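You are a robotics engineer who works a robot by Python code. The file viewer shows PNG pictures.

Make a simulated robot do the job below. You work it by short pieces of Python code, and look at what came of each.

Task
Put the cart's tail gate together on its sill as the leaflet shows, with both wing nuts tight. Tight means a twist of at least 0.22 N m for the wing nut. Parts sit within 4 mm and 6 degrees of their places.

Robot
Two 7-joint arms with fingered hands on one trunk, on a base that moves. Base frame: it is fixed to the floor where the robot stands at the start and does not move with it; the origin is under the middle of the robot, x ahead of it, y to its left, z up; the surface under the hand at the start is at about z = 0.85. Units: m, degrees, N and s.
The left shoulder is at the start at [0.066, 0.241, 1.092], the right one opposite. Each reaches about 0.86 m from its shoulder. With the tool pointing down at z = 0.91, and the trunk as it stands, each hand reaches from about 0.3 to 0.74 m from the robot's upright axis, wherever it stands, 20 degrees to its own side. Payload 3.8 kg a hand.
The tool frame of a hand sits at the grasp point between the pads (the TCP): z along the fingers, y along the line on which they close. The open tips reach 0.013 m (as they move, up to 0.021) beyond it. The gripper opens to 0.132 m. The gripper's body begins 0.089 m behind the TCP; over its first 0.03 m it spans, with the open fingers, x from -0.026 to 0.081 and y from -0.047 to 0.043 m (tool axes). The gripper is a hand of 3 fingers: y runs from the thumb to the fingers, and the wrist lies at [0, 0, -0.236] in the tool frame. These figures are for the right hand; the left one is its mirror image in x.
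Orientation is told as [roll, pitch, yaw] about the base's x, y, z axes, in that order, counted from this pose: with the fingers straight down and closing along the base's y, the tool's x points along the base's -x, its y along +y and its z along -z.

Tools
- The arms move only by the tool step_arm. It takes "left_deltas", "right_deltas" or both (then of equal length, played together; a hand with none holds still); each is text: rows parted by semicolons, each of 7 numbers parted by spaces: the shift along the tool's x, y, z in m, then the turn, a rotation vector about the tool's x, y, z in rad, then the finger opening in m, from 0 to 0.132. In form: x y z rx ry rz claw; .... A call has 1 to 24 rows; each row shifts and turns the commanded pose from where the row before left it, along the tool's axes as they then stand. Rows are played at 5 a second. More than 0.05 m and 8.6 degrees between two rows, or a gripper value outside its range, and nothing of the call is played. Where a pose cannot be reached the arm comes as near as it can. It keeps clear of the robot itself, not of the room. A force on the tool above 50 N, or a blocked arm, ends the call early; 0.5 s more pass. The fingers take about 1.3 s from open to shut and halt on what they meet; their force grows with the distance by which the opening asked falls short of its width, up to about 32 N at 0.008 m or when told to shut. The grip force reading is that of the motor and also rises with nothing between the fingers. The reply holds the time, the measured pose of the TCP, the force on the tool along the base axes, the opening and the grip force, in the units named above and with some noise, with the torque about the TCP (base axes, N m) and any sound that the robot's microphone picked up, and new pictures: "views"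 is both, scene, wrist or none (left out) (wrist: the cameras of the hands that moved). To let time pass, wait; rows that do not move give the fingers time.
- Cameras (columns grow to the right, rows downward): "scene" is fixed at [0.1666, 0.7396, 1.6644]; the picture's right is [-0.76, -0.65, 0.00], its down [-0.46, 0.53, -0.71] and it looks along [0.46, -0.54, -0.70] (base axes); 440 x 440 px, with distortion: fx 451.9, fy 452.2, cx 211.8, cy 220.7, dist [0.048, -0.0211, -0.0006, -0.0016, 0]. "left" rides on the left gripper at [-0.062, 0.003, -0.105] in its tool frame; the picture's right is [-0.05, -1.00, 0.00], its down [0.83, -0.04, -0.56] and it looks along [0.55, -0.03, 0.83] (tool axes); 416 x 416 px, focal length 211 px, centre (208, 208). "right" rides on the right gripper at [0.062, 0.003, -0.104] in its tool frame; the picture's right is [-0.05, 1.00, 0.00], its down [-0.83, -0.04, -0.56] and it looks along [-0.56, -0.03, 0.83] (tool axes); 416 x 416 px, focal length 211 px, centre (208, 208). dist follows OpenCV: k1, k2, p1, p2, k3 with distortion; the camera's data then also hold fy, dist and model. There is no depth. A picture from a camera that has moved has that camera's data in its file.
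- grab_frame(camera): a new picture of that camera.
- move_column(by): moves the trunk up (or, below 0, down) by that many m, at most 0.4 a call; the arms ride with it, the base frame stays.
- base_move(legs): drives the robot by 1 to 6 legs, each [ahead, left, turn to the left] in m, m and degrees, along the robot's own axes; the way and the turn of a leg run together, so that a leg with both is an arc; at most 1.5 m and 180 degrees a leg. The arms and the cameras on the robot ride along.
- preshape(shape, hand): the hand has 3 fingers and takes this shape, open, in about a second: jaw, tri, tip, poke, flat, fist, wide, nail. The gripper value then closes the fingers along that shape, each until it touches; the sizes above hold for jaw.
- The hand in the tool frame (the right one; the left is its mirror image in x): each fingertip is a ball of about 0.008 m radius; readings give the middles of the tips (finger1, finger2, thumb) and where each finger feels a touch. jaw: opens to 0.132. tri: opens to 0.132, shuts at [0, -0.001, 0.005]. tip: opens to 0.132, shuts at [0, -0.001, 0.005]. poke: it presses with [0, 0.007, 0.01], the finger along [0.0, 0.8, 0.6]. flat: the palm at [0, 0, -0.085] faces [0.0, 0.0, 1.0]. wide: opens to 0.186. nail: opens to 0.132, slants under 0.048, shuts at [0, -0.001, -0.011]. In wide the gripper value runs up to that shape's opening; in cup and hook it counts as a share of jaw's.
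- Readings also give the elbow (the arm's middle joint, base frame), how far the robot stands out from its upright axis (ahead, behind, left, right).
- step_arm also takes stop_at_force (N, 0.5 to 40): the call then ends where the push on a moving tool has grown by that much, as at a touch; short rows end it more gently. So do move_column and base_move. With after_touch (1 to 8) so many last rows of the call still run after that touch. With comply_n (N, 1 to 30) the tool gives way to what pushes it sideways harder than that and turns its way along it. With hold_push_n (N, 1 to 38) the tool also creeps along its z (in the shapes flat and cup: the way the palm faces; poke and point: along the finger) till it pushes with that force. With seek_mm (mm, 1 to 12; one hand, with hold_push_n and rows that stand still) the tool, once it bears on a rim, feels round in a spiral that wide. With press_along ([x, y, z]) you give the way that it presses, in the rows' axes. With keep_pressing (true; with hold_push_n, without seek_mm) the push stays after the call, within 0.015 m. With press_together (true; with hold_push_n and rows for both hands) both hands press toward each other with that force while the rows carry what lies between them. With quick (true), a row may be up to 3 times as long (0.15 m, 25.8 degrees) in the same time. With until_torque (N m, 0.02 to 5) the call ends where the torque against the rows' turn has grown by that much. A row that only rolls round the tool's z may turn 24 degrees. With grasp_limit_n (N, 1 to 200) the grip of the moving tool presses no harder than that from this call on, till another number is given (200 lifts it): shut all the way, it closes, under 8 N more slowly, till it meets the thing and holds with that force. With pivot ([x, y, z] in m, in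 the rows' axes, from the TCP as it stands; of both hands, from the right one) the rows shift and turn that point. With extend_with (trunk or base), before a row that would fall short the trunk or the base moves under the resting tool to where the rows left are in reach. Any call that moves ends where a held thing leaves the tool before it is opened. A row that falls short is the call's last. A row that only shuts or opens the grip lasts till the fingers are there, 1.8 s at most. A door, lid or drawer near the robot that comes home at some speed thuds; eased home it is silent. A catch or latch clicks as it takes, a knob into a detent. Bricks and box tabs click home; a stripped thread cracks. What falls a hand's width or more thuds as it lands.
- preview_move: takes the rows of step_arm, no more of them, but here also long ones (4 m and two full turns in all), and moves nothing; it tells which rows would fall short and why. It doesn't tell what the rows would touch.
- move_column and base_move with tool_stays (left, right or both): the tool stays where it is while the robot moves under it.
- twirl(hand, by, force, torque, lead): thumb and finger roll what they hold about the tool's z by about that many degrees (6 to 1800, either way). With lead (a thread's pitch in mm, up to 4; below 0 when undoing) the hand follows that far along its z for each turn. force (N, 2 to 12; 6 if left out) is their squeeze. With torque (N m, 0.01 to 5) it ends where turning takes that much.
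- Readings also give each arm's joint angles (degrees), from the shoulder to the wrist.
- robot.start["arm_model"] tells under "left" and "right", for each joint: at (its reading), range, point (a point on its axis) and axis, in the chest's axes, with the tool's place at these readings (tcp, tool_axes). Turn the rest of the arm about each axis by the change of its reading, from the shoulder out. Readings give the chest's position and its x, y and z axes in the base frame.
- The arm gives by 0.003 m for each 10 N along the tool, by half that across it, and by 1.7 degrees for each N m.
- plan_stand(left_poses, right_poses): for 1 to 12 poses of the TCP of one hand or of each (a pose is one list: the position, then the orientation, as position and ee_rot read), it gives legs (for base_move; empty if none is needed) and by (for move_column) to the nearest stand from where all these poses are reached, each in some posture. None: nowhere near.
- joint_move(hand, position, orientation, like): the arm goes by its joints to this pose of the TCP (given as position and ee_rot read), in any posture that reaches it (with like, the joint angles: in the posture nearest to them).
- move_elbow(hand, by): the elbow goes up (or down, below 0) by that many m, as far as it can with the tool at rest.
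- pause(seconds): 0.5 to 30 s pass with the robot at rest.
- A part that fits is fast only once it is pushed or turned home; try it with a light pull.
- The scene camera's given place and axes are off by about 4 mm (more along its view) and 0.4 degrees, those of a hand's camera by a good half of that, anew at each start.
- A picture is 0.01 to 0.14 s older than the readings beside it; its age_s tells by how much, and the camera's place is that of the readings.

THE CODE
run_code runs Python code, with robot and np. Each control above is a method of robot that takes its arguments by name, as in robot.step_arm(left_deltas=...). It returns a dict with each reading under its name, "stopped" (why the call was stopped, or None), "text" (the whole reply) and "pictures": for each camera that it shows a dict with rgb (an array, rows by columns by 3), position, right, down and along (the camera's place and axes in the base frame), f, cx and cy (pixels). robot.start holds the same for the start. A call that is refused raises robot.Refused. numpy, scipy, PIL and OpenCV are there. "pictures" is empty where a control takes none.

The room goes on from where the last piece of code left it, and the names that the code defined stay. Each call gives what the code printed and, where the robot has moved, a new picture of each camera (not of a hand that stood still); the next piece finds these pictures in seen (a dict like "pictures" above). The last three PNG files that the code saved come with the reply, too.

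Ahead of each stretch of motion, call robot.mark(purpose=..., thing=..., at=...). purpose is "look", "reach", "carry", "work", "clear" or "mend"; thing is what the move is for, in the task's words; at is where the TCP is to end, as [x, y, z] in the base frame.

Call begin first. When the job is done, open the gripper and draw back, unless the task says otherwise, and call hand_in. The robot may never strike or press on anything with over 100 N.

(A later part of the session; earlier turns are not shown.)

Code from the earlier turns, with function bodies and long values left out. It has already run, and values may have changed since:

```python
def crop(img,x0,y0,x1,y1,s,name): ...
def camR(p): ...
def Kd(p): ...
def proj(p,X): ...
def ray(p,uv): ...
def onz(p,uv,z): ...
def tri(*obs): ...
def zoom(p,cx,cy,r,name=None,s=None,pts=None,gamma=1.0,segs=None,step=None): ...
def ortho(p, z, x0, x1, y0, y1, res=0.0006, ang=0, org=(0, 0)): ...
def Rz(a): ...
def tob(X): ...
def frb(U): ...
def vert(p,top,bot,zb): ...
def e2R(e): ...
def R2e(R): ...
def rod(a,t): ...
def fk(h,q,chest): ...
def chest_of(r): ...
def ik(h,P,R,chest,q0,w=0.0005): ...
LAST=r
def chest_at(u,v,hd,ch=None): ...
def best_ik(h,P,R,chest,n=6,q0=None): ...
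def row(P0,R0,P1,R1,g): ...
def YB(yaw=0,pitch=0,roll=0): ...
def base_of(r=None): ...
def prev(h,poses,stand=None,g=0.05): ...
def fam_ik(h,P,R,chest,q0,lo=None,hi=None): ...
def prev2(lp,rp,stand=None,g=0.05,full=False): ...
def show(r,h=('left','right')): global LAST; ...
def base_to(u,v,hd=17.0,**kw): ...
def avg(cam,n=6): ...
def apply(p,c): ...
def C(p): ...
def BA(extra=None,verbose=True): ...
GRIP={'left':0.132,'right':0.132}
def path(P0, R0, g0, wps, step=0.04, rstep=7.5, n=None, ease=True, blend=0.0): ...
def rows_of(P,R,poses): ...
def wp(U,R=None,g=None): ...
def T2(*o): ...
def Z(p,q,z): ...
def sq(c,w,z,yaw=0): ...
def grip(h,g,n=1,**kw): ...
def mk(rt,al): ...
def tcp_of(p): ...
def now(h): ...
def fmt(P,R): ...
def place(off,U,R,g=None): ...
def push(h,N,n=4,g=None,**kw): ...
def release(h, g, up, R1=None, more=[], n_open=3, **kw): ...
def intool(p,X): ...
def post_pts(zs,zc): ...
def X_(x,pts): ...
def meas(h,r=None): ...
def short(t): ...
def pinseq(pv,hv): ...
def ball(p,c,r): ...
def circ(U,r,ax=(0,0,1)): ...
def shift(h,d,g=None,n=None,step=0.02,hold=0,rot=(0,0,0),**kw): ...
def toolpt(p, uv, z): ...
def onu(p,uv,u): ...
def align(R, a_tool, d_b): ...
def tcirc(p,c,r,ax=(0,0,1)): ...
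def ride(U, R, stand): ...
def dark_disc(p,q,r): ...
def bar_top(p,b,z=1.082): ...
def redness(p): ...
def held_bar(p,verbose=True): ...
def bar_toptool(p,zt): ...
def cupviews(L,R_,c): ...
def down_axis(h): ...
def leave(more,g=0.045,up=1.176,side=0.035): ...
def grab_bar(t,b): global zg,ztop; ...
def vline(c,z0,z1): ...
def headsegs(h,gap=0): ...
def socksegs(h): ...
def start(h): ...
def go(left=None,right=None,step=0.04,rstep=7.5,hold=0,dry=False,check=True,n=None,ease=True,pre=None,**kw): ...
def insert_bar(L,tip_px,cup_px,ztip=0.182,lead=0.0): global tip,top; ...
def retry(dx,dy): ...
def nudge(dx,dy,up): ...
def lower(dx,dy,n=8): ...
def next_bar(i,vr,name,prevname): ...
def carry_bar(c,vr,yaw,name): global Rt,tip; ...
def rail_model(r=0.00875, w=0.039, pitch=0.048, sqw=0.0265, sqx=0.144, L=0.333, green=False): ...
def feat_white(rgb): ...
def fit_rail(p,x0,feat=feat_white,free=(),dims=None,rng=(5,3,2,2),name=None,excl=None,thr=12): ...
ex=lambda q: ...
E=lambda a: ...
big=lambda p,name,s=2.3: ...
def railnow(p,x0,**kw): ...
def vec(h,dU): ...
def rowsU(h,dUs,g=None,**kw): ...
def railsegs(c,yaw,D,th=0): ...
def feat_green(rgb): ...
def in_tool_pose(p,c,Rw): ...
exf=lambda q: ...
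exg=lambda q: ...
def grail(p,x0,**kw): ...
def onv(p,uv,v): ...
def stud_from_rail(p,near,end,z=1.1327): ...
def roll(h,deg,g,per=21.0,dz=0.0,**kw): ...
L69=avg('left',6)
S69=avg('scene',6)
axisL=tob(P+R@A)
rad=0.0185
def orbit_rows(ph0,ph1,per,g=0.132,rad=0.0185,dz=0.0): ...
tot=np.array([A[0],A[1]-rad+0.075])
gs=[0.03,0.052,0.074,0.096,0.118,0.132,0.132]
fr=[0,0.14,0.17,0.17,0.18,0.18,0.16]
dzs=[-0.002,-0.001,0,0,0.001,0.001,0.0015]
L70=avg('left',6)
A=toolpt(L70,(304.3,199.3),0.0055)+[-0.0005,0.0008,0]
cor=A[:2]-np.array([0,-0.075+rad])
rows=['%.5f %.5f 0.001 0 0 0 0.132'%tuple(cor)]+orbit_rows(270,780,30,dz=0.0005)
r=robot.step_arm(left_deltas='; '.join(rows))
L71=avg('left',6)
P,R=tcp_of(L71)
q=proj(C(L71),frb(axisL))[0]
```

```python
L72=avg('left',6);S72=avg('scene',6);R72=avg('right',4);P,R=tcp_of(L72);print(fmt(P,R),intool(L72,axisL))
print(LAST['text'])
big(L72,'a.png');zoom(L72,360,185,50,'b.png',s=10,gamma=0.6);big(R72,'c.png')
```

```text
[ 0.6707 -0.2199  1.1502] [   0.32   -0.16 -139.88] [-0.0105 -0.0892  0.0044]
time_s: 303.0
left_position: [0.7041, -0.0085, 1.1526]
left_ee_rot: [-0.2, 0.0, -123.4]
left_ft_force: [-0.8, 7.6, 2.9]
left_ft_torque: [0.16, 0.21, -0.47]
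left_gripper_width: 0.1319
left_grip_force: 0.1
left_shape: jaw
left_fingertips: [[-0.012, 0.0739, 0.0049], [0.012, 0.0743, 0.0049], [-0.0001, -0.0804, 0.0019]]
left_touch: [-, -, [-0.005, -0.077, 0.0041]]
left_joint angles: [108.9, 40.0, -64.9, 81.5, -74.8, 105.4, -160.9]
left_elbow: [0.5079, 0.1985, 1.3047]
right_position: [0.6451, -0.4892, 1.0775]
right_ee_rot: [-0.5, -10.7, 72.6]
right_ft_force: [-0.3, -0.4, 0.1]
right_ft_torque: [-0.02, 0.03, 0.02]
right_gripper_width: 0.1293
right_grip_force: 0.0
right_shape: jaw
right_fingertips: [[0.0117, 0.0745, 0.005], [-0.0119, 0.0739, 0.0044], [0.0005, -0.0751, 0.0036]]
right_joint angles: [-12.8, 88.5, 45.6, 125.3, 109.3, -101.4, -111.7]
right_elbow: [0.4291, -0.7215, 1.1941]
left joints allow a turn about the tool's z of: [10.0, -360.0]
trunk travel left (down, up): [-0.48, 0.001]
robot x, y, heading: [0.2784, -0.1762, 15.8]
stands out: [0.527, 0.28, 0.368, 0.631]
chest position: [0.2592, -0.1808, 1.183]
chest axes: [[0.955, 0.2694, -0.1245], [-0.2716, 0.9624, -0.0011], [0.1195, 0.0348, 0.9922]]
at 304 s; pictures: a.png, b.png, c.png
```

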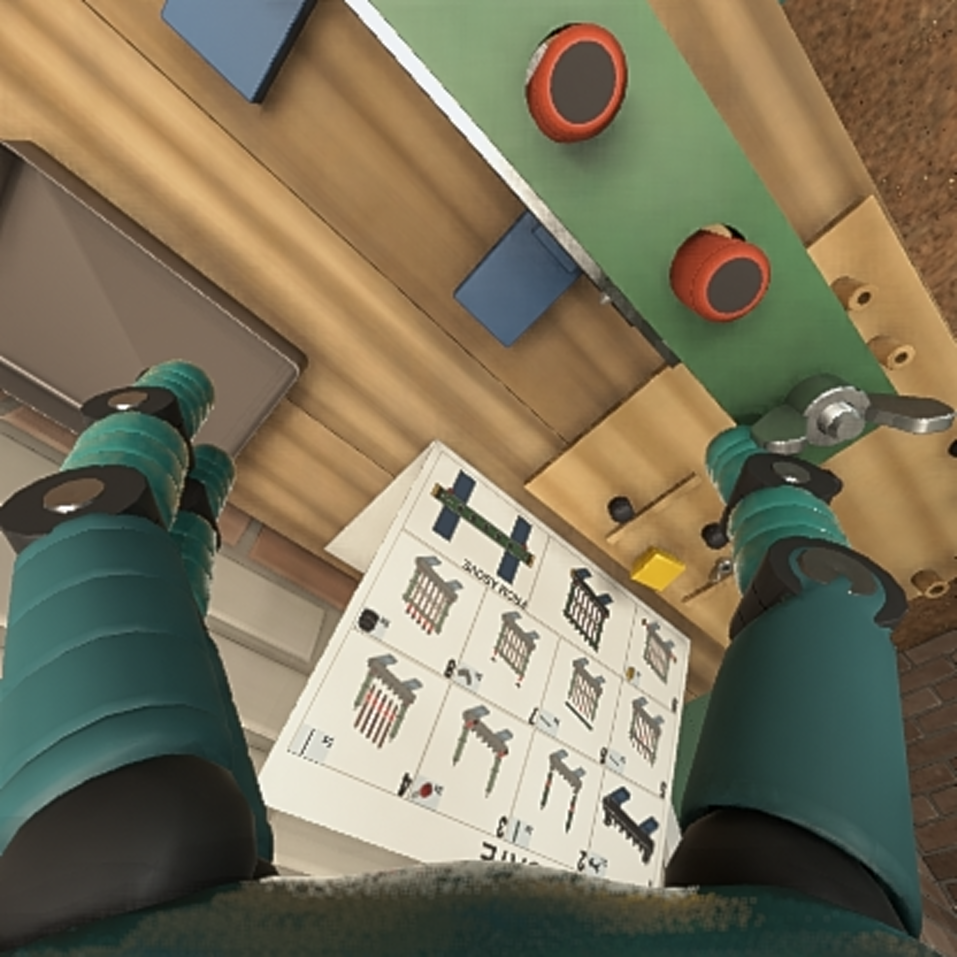

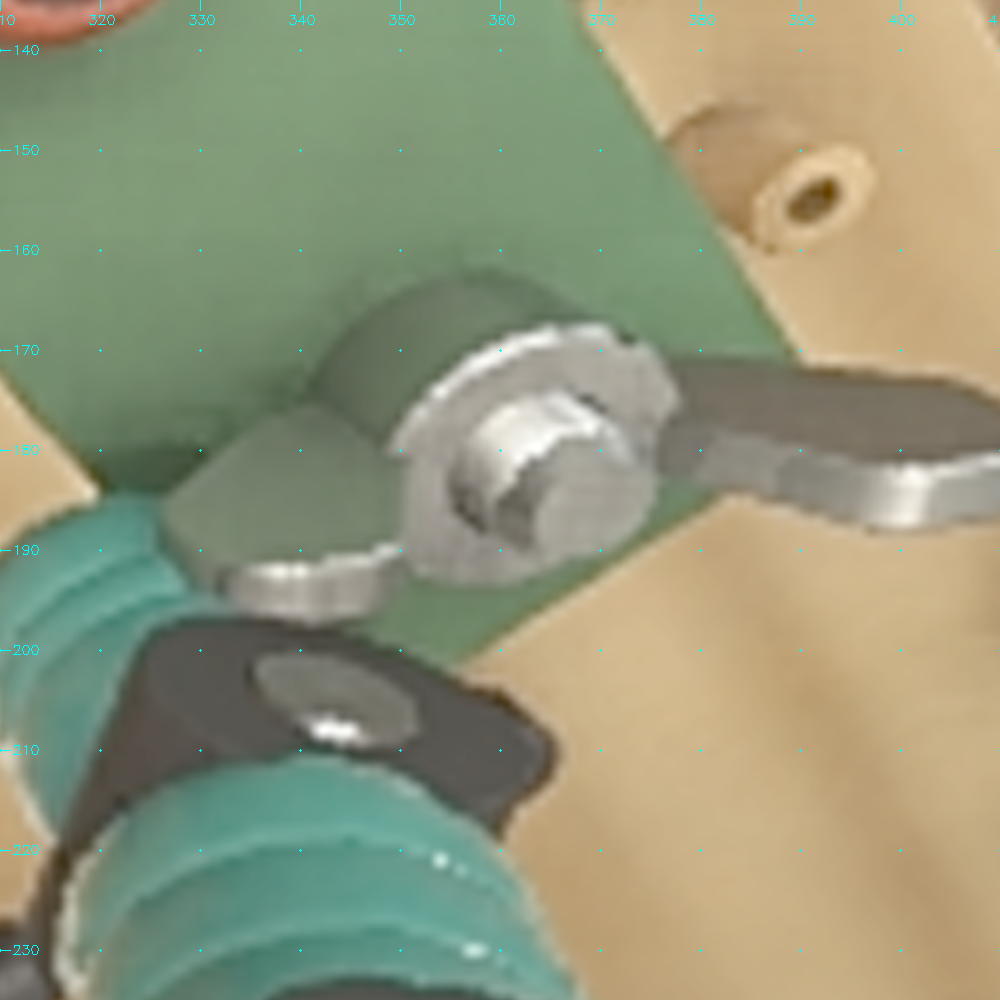

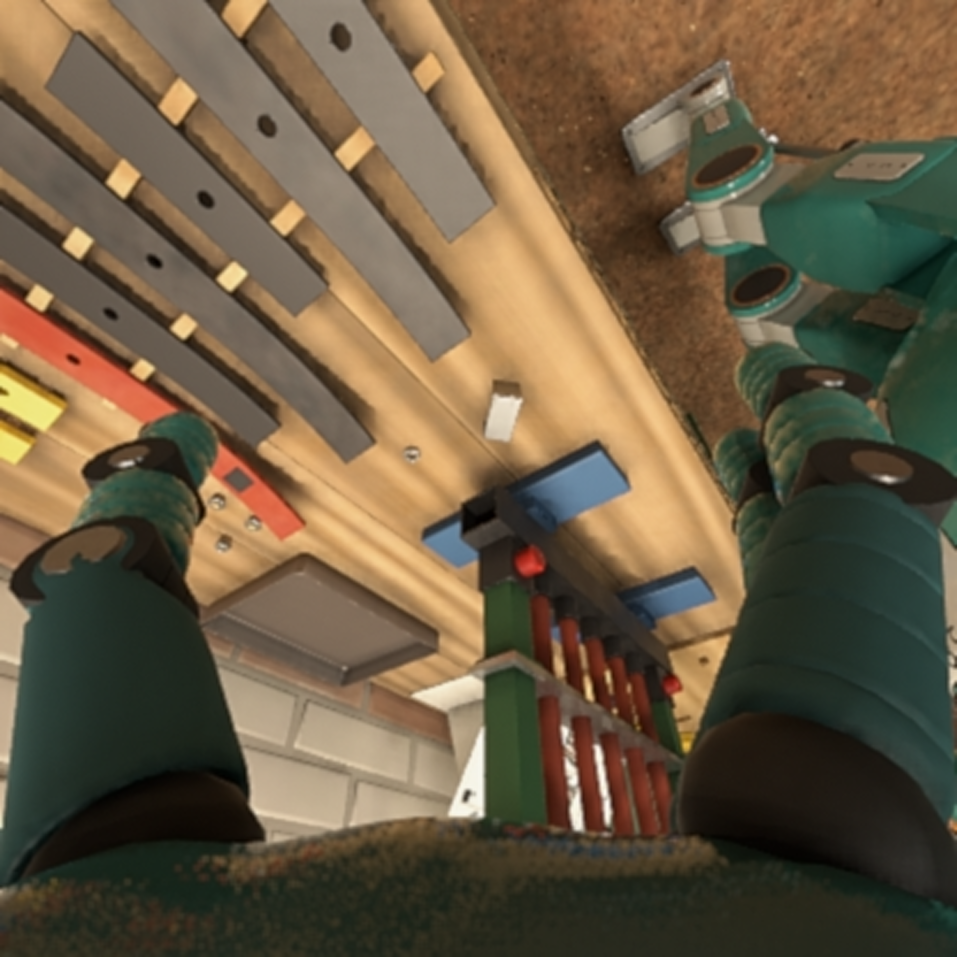

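```python
def onaxis(p,q,c):
    o,d=ray(C(p),q);o=tob(o);d=tob(d);t=((np.array(c[:2])-o[:2])@d[:2])/(d[:2]@d[:2]);X=o+t*d;return X[2],np.linalg.norm(X[:2]-c[:2])
for p_,tipq,hubq in ((L72,(369.3,185),(363.3,180.3)),(L70,(308,204.5),(304.3,199.3))):
    c=Z(p_,tipq,1.1505);print(c,onaxis(p_,hubq,c))
c=Z(L72,(369.3,185),1.1505);zh=onaxis(L72,(363.3,180.3),c)[0]
# rail outline in L72
for z in (1.131,1.1327,1.134): print(z,[Z(L72,q,z)[:2].round(4) for q in [(320,184.5),(311,173.5),(369,138),(389,170),(357,201),(383,185)]])
zoom(C(L72),360,178,28,'b.png',s=17,gamma=0.6,segs=[circ([c[0],c[1],z],r) for z,r in ((1.1505,0.003),(zh,0.0075),(zh,0.0041),(zh-0.0095,0.0075),(1.1327,0.0075))])
c0=Z(L70,(308,204.5),1.1505);zh0=onaxis(L70,(304.3,199.3),c0)[0]
zoom(C(L70),304,196,28,'a.png',s=17,gamma=0.6,segs=[circ([c0[0],c0[1],z],r) for z,r in ((1.1505,0.003),(zh0,0.0075),(zh0,0.0041),(zh0-0.0095,0.0075),(1.1327,0.0075))])
zoom(S72,275,112,25,'c.png',s=18,gamma=0.7)
```

```text
[ 0.6035 -0.1619  1.1505] (np.float64(1.1449658131960994), np.float64(0.00010748302117098729))
[ 0.6059 -0.1563  1.1505] (np.float64(1.1447052519824308), np.float64(4.681533610488774e-06))
1.131 [array([ 0.6212, -0.1663]), array([ 0.6209, -0.1773]), array([ 0.5865, -0.1726]), array([ 0.5867, -0.1444]), array([ 0.6107, -0.137 ]), array([ 0.5936, -0.1365])]
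1.1327 [array([ 0.6212, -0.1677]), array([ 0.621 , -0.1785]), array([ 0.5871, -0.1739]), array([ 0.5872, -0.146 ]), array([ 0.6108, -0.1387]), array([ 0.594 , -0.1383])]
1.134 [array([ 0.6212, -0.1687]), array([ 0.621 , -0.1794]), array([ 0.5875, -0.1748]), array([ 0.5876, -0.1473]), array([ 0.611, -0.14 ]), array([ 0.5943, -0.1396])]
at 304 s; pictures: b.png, a.png, c.png
```

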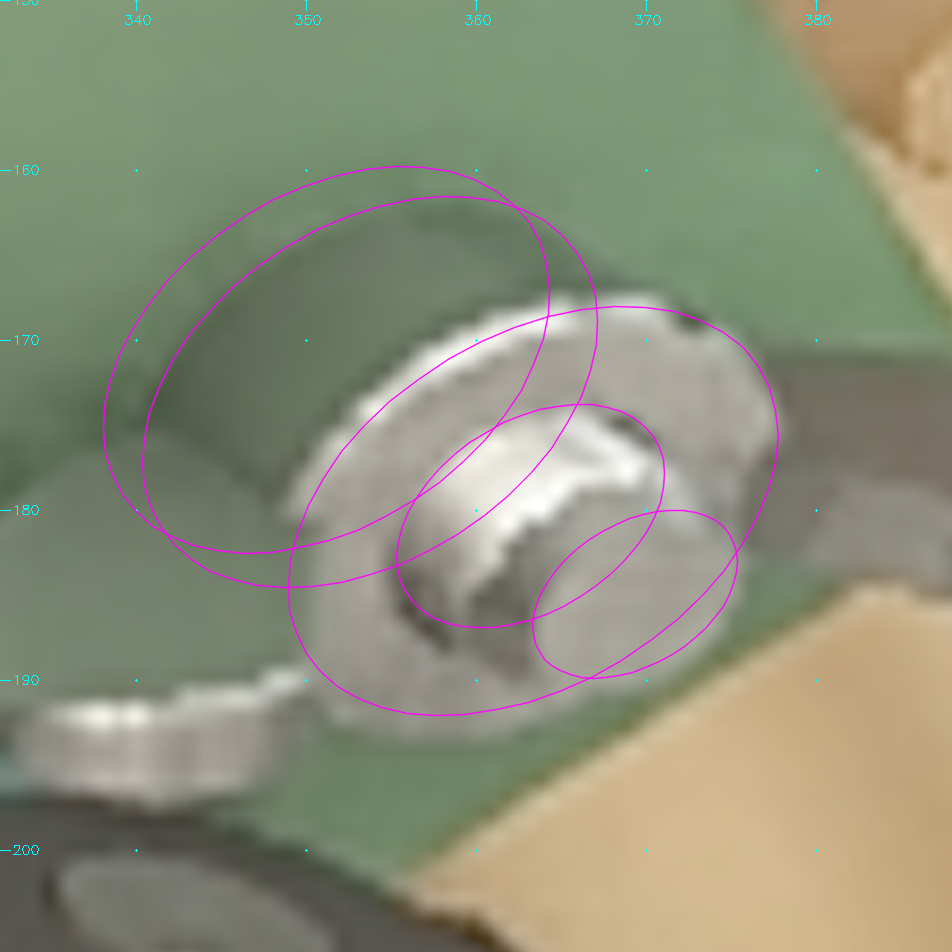

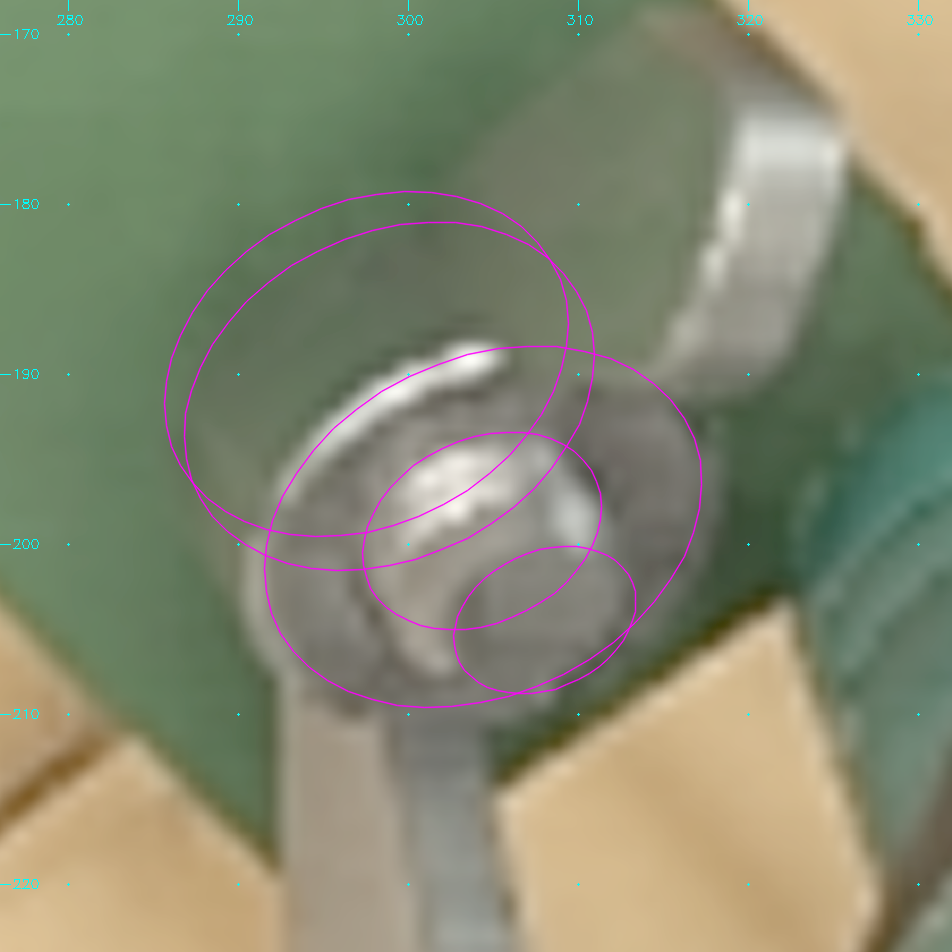

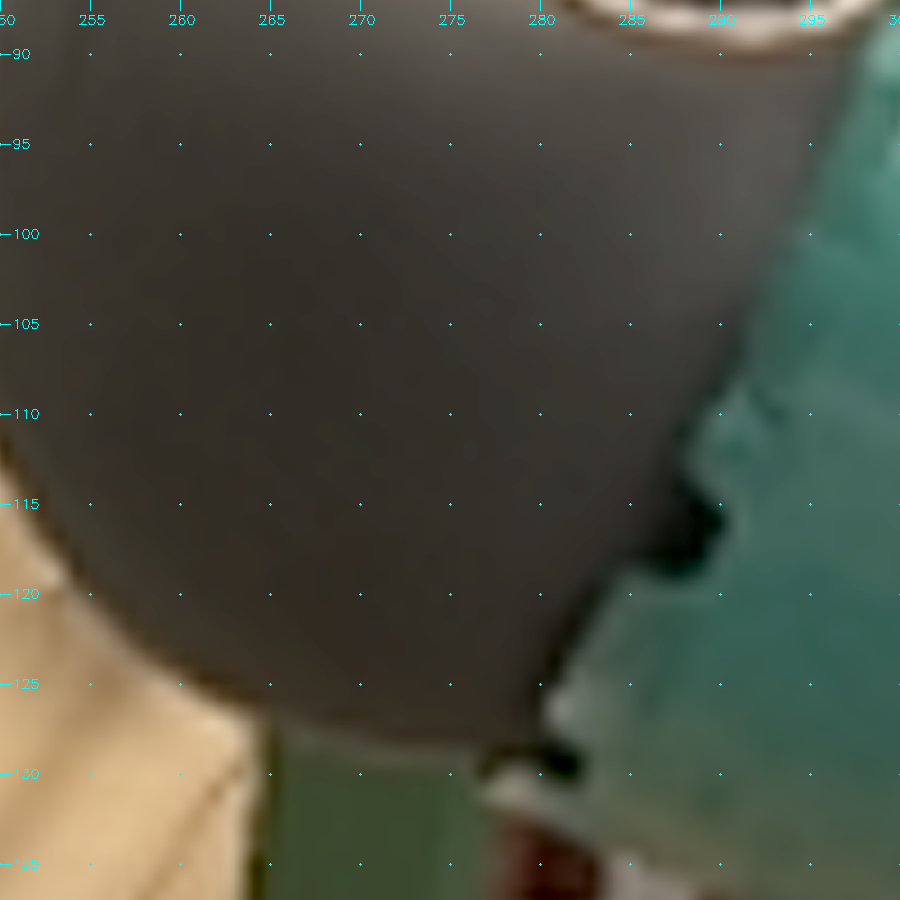

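```python
def railref(p,e1,e2,end,z=1.1327):
    a=np.mean([Z(p,q,z)[0] for q in e1]);b=np.mean([Z(p,q,z)[0] for q in e2]);c=np.mean([Z(p,q,z)[1] for q in end])
    return np.array([(a+b)/2,c-0.02145]),abs(a-b)
h72,w=railref(L72,[(320,184.5),(311,173.5)],[(369,138),(389,170)],[(357,201),(383,185)]);print(h72,w,'tip',onaxis(L72,(369.3,185),h72),'hubtop',onaxis(L72,(363,180.3),h72))
h70,w=railref(L70,[(292,219.5),(266,193)],[(308,156),(334,187)],[(306,214.3),(321,203.7)]);print(h70,w,'tip',onaxis(L70,(308,204.5),h70),'hubtop',onaxis(L70,(304.3,199.3),h70))
zoom(C(L72),345,175,55,'b.png',s=9,gamma=0.6,segs=[circ([*h72,z],r) for z,r in ((1.1327,0.0078),(1.1327+0.0098,0.0078))]+[frb([[h72[0]-0.017,-0.2,1.1327],[h72[0]-0.017,h72[1]+0.02145,1.1327],[h72[0]+0.017,h72[1]+0.02145,1.1327],[h72[0]+0.017,-0.2,1.1327]])])
zoom(C(L70),295,190,45,'a.png',s=11,gamma=0.6,segs=[circ([*h70,z],r) for z,r in ((1.1327,0.0078),(1.1327+0.0098,0.0078))]+[frb([[h70[0]-0.017,-0.2,1.1327],[h70[0]-0.017,h70[1]+0.02145,1.1327],[h70[0]+0.017,h70[1]+0.02145,1.1327],[h70[0]+0.017,-0.2,1.1327]])])
w1=Z(L72,(340,194),1.152);w2=Z(L72,(401,184.5),1.152);print(w1,w2,np.degrees(np.arctan2(*(w2-w1)[1::-1])))
zoom(R72,262,335,40,'c.png',s=12)
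```

```text
[ 0.6041 -0.1599] 0.03392784760521306 tip (np.float64(1.1487180809459823), np.float64(0.0009964763145517482)) hubtop (np.float64(1.1429327938617853), np.float64(0.0010159052864643593))
[ 0.6053 -0.1568] 0.03319136492453967 tip (np.float64(1.1511554454879698), np.float64(0.0005575253940255151)) hubtop (np.float64(1.1453973058877978), np.float64(0.0005528734652859828))
[ 0.6172 -0.1695  1.152 ] [ 0.5921 -0.1514  1.152 ] 144.1681988472933
at 304 s; pictures: b.png, a.png, c.png
```

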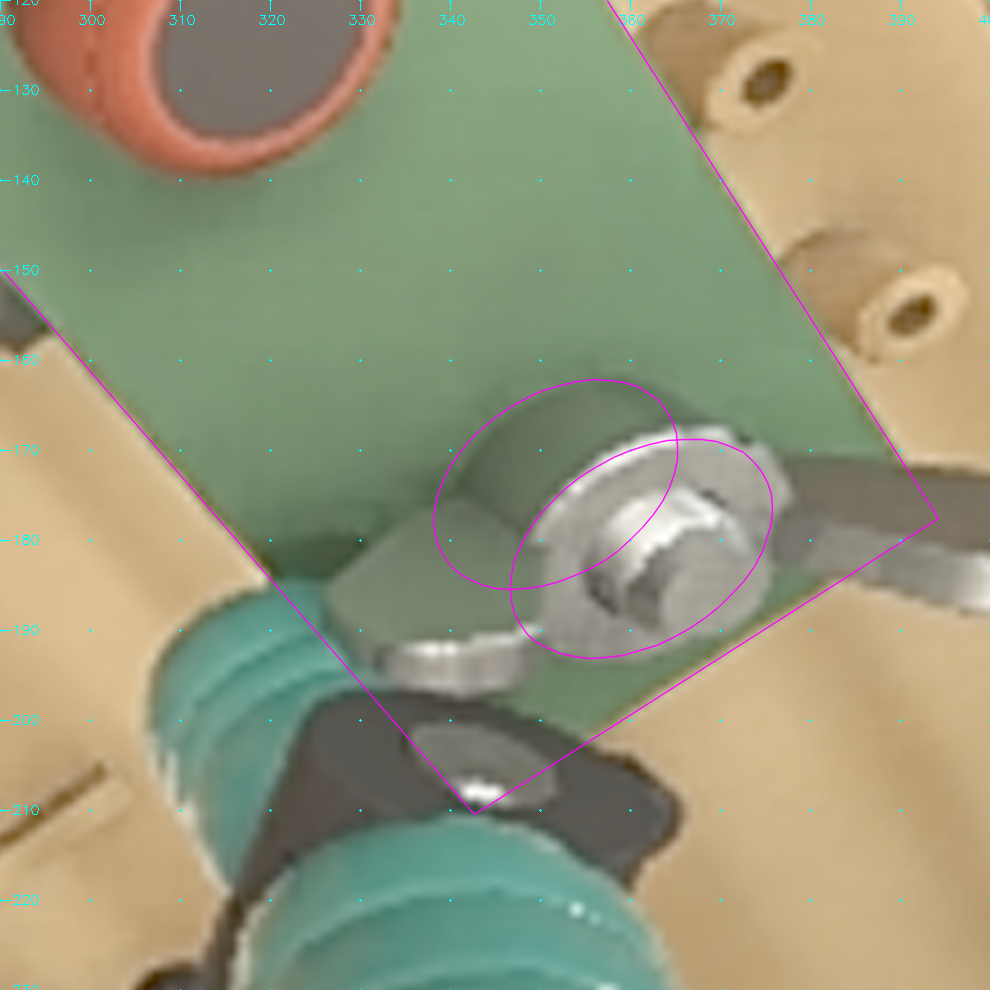

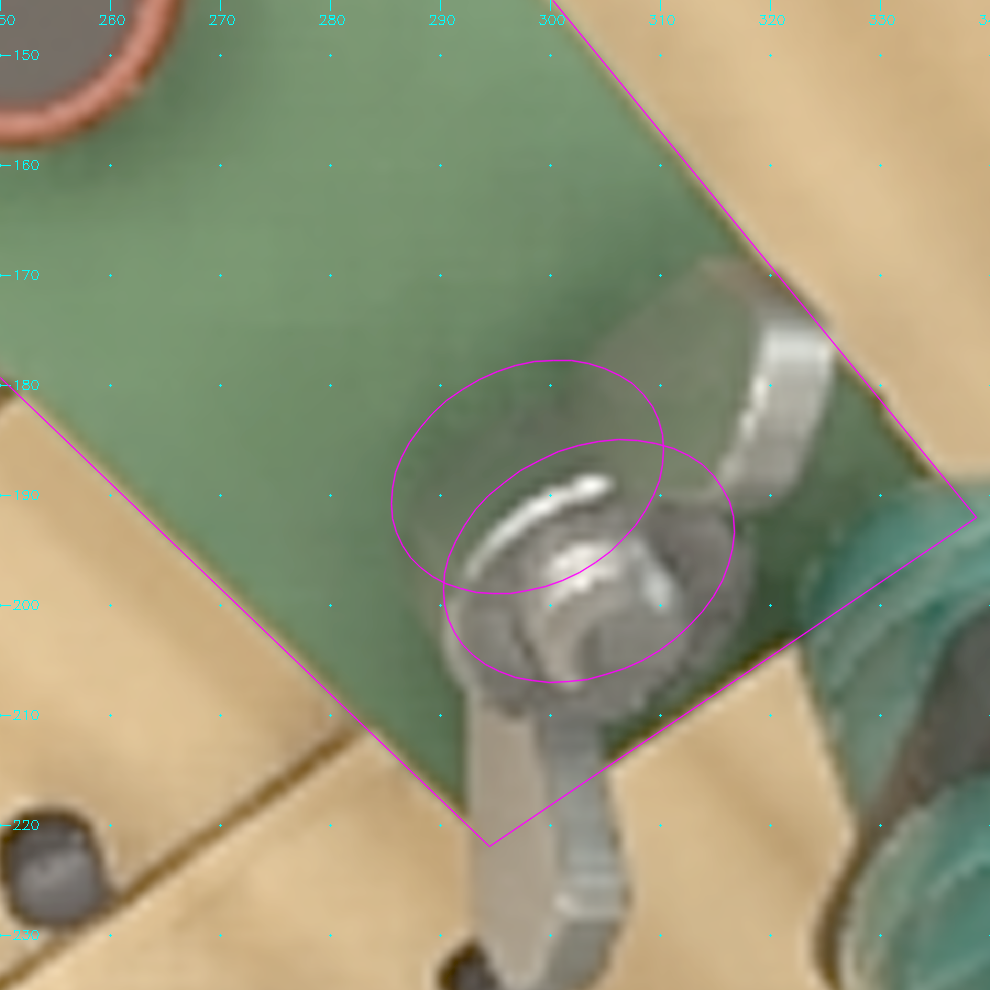

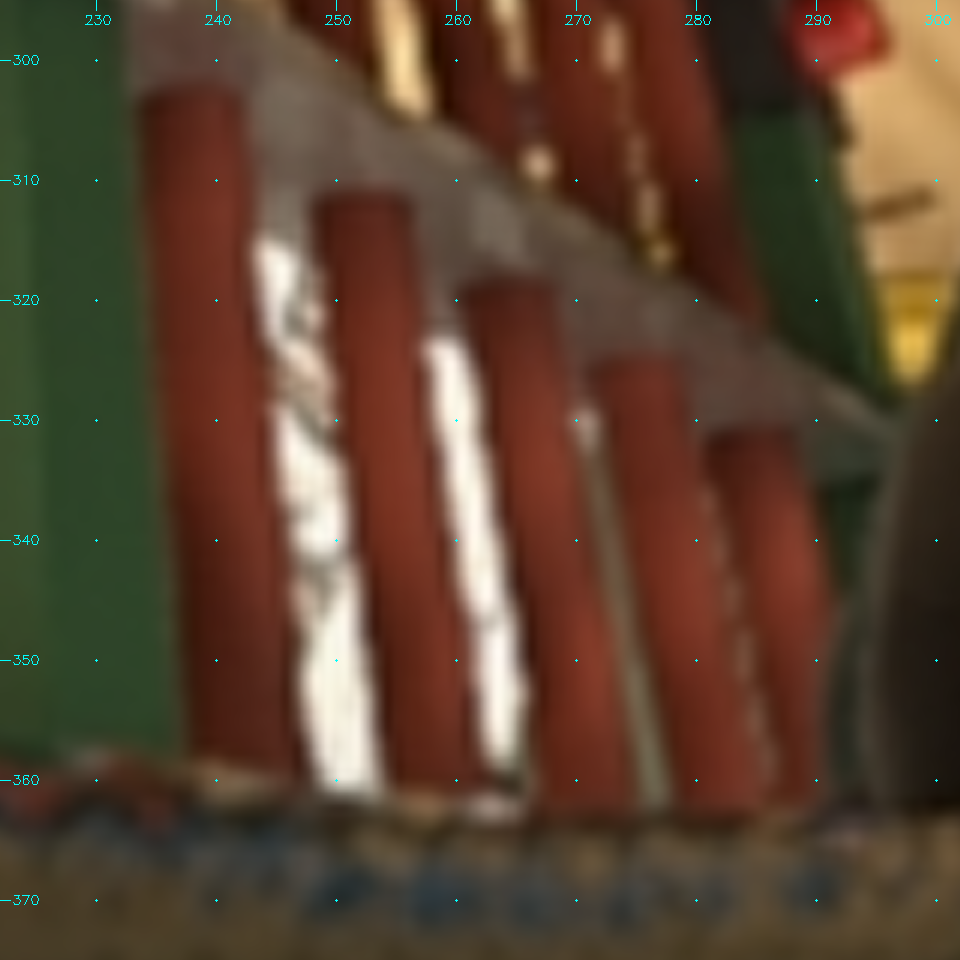

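```python
robot.mark(purpose="reach",thing="wing nut",at=[float(a) for a in frb([0.605,-0.158,1.149])])
P,R=now('left');U=tob(P)
offn=np.array([0.0012,0.0012,0.0055])
W=[wp(U+[0.001,-0.001,0.026],R,0.132),place(offn,[0.612,-0.166,1.178],YB(-30),0.03),place(offn,[0.605,-0.158,1.175],YB(70),0.02),place(offn,[0.605,-0.158,1.166],YB(144.2),0.02)]
r=go(left=W,step=0.025,rstep=21,quick=True)
L73=avg('left',6);big(L73,'a.png');zoom(L73,208,180,45,'b.png',s=11,gamma=0.6)
```

```text
t=307.7 stopped=None base(b)=[ 0.2147 -0.25  ] hd=15.7
  left U [ 0.6048 -0.152   1.1717] rpy [ -0.3   0.  144.3] F [ 0.   0.  -0.6] T [ 0.   -0.02 -0.03] w 0.0196 gf 0.1 q [ 146   56 -116  102  -43   77  112]
   > left joints allow a turn about the tool's z of: [300.0, -80.0]
   now left [ 0.6044 -0.1546  1.1716] [ -0.24  -0.09 144.26] err mm [-0.4  1.8  0.1]
at 308 s; pictures: scene, left, a.png, b.png
```

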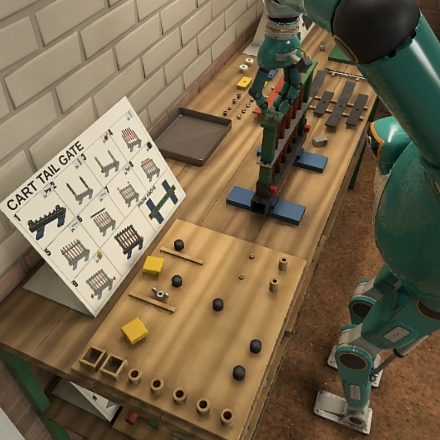

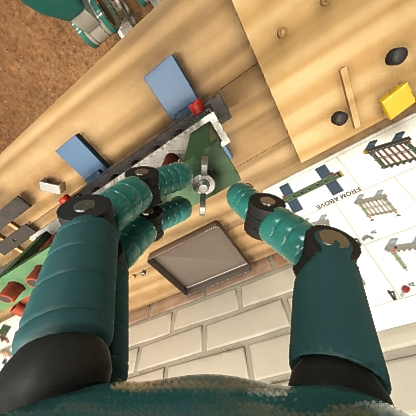

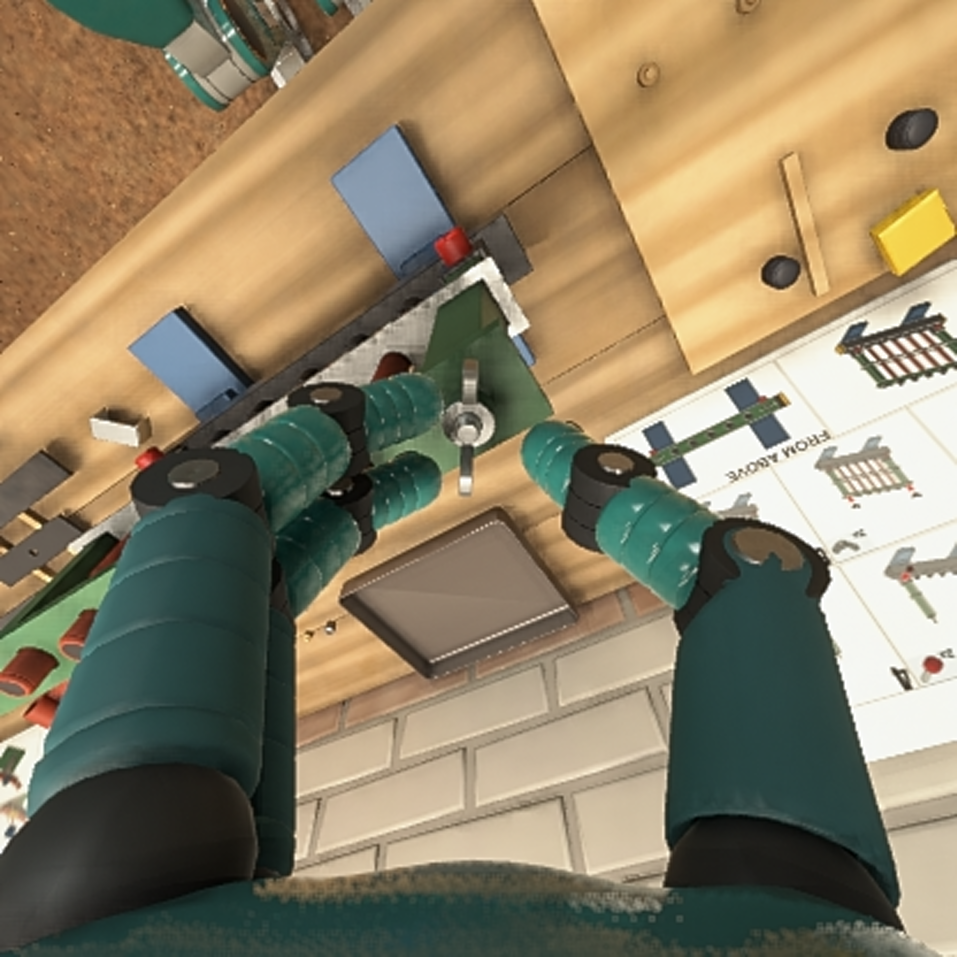

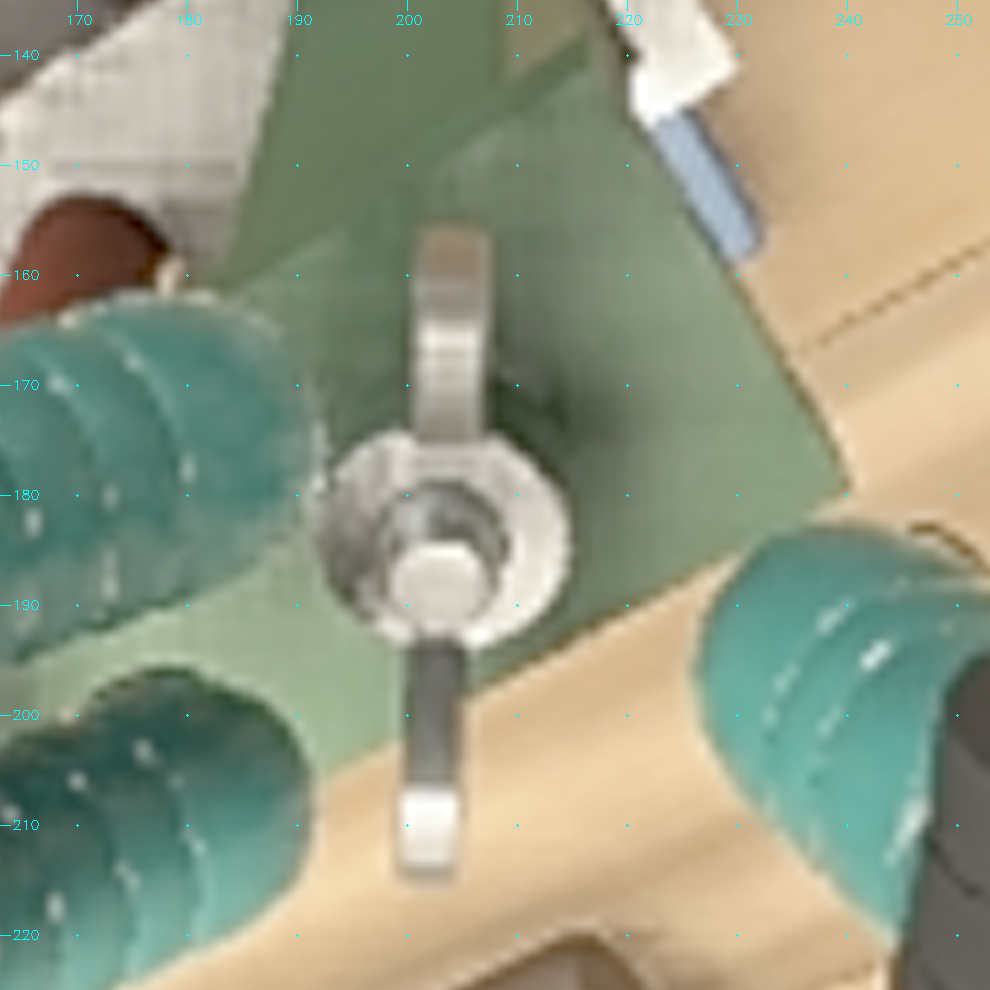

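```python
h73,w=railref(L73,[(212,195.3),(228,186.6),(195,204.3)],[(204,149.8),(215,142.5),(186,161)],[(230,161),(238,174.5)]);print(h73,w,'tip',onaxis(L73,(203,188.2),h73),'hubtop',onaxis(L73,(203.3,184.2),h73))
for z in (1.143,1.145,1.147):
    U=Z(L73,(203.3,184.2),z);print(z,U,intool(L73,U),onaxis(L73,(203,188.2),U))
print(T2((L73,(203,188.2)),(L72,(369.3,185)),(L70,(308,204.5))))
S73=avg('scene',8);zoom(C(S73),273,116,14,'c.png',s=32,gamma=0.7,segs=[circ([0.6052,-0.158,z],0.0076) for z in (1.1327,1.1422)])
zoom(S73,273,116,14,'b.png',s=32,gamma=0.7)
```

```text
[ 0.6069 -0.1582] 0.03342390067942336 tip (np.float64(1.1512184203785887), np.float64(0.0007375282944322464)) hubtop (np.float64(1.1454897726866993), np.float64(0.0006263059668375451))
1.143 [ 0.6075 -0.1594  1.143 ] [0.0055 0.0022 0.0286] (np.float64(1.148837121585876), np.float64(0.00011336722378169615))
1.145 [ 0.6067 -0.1588  1.145 ] [0.0044 0.0022 0.0266] (np.float64(1.150748444241896), np.float64(0.00011164495294120628))
1.147 [ 0.6059 -0.1582  1.147 ] [0.0034 0.0022 0.0246] (np.float64(1.1526597668979162), np.float64(0.00010992268210082581))
(array([ 0.6051, -0.1592,  1.1513]), [array([-1.7, -1.1]), array([0.1, 5.5]), array([-1.1, -3.2])])
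at 308 s; pictures: c.png, b.png
```

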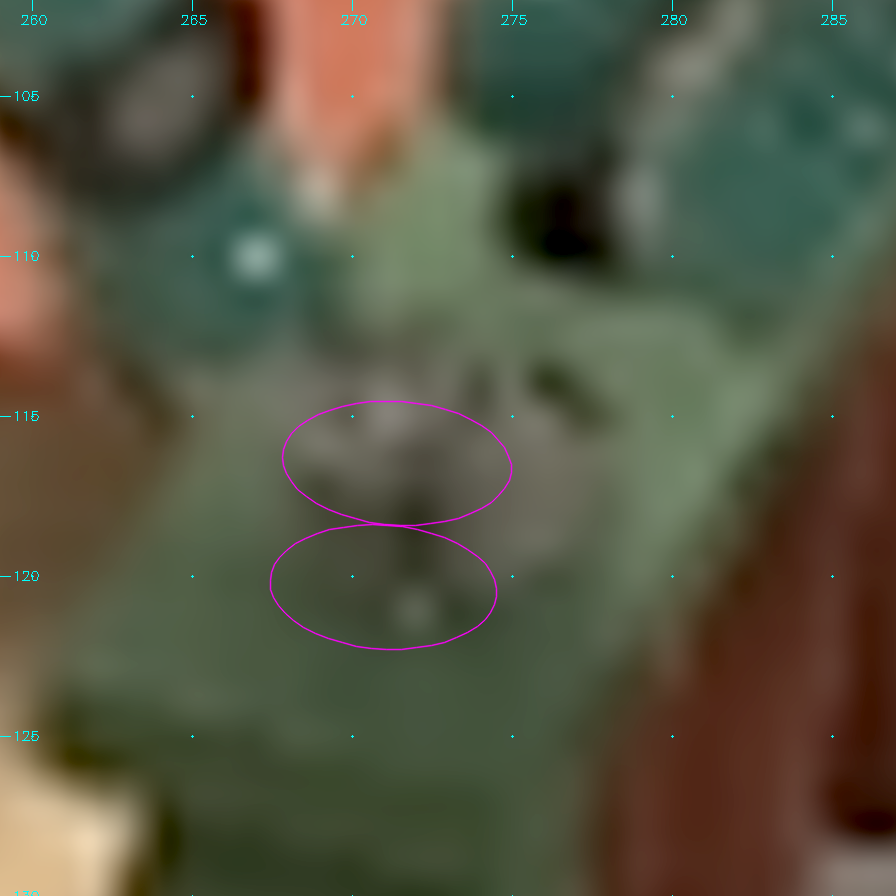

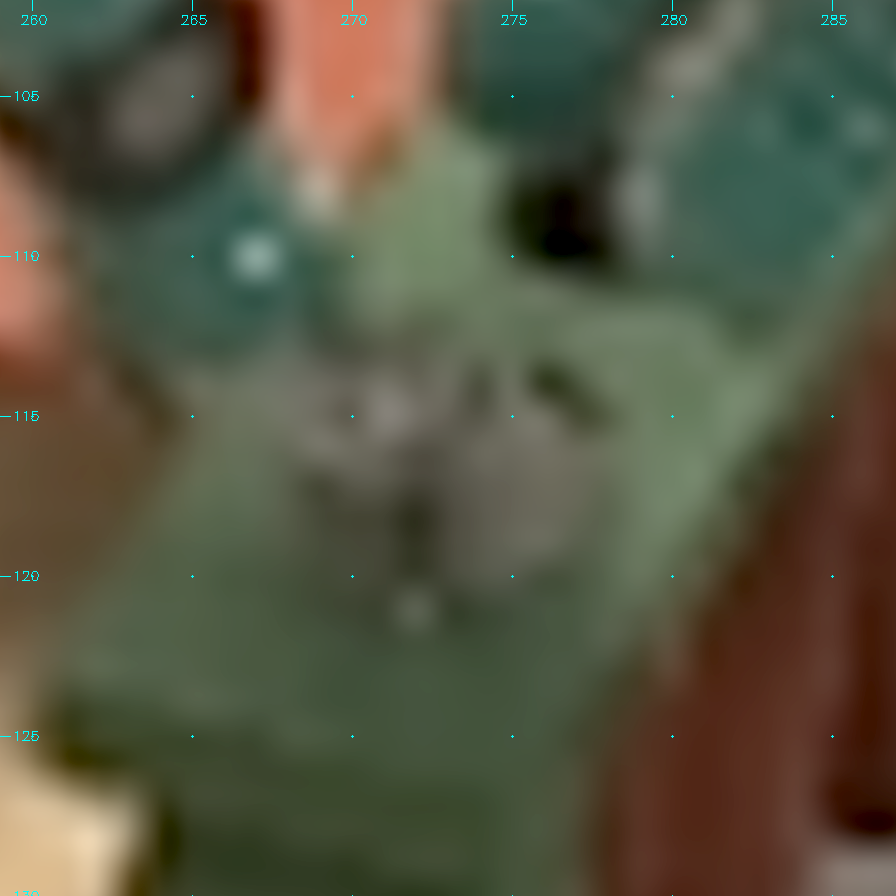

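```python
rows=['0.0028 0.0008 0.011 0 0 0 0.02','0 0 0.0105 0 0 0 0.02']
r=robot.step_arm(left_deltas='; '.join(rows));show(r,'left')
p=avg('left',4);zoom(p,208,195,35,'a.png',s=14,gamma=0.6);print(fmt(*tcp_of(p)))
```

```text
t=308.5 stopped=None base(b)=[ 0.2147 -0.25  ] hd=15.7
  left U [ 0.6058 -0.1556  1.1503] rpy [ -0.2  -0.1 144.2] F [ 0.  -0.2  0.1] T [-0.02  0.02  0.03] w 0.0197 gf 0.1 q [ 144   55 -116  103  -44   74  112]
   > left joints allow a turn about the tool's z of: [300.0, -80.0]
[ 0.6067 -0.1554  1.1511] [ -0.24  -0.1  144.23]
at 309 s; pictures: scene, left, a.png
```

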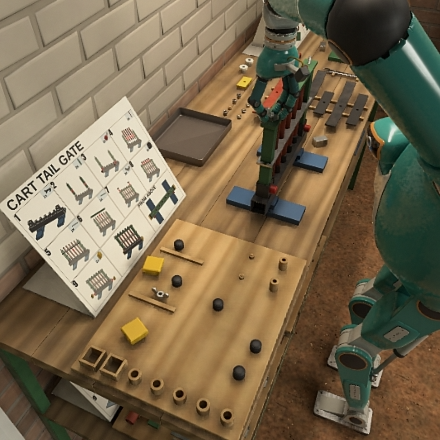

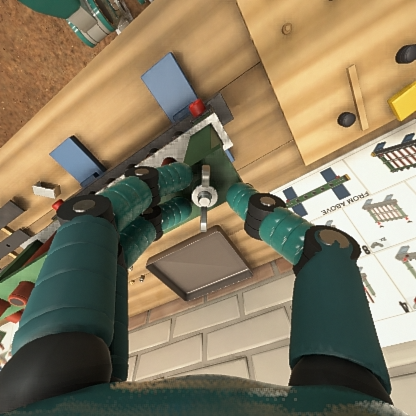

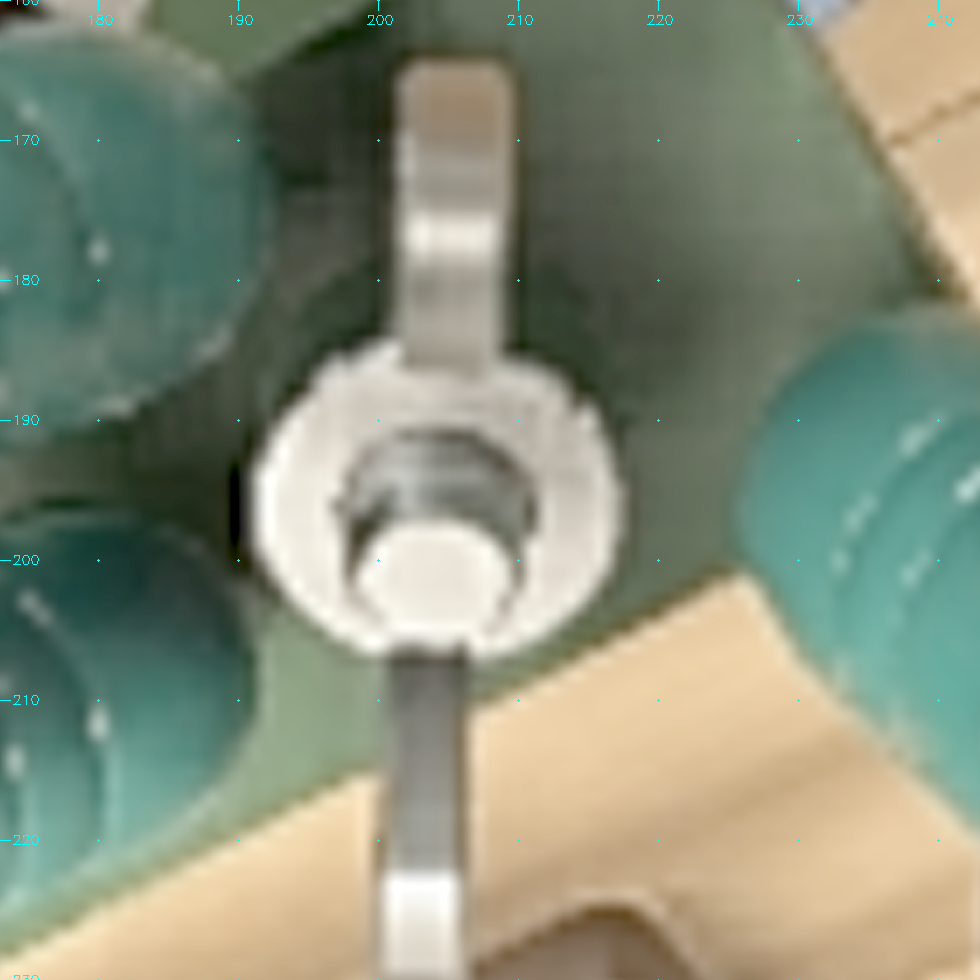

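```python
robot.mark(purpose="work",thing="wing nut",at=[float(a) for a in frb([0.606,-0.156,1.148])])
r=grip('left',0.0,n=1,grasp_limit_n=10)
r=roll('left',295,0.0,per=21,pivot=[0.0012,0.0016,0.0],hold_push_n=1.5,until_torque=0.12)
L74=avg('left',4);zoom(L74,208,195,35,'a.png',s=14,gamma=0.6)
```

```text
t=309.6 stopped=None base(b)=[ 0.2147 -0.25  ] hd=15.7
  left U [ 0.6057 -0.1559  1.15  ] rpy [ -0.2  -0.1 144.2] F [-0.4 -0.2 -0.2] T [-0.02 -0.   -0.01] w 0.006 gf 7.0 q [ 144   55 -116  103  -44   74  112]
   > left_mean force: [-0.09, -0.3, 0.21]
   > left_touch: [[-0.0113, 0.003, 0.0047], [0.0068, 0.008, 0.0065], [0.0012, -0.0059, 0.0039]]
   > right_mean force: [0.29, -0.01, 0.06]
   > left joints allow a turn about the tool's z of: [300.0, -80.0]
   tips [[-0.0118, 0.0099, 0.0047], [0.0123, 0.0113, 0.0064], [0.0001, -0.0126, 0.0042]]
t=313.3 stopped=None base(b)=[ 0.2147 -0.25  ] hd=15.7
  left U [ 0.605  -0.1566  1.1492] rpy [   0.2    0.2 -151.2] F [-0.  -0.1  1.8] T [ 0.01 -0.02  0.04] w 0.0059 gf 9.5 q [ 104   54  -60  104  -70  105 -163]
   > left_touch: [[-0.0101, 0.0048, 0.0045], [0.0082, 0.0071, 0.0061], [0.0011, -0.0058, 0.0039]]
   > left joints allow a turn about the tool's z of: [10.0, -360.0]
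   now [ 0.6048 -0.1573  1.1495] [   0.25    0.04 -151.17]
at 313 s; pictures: scene, left, a.png
```

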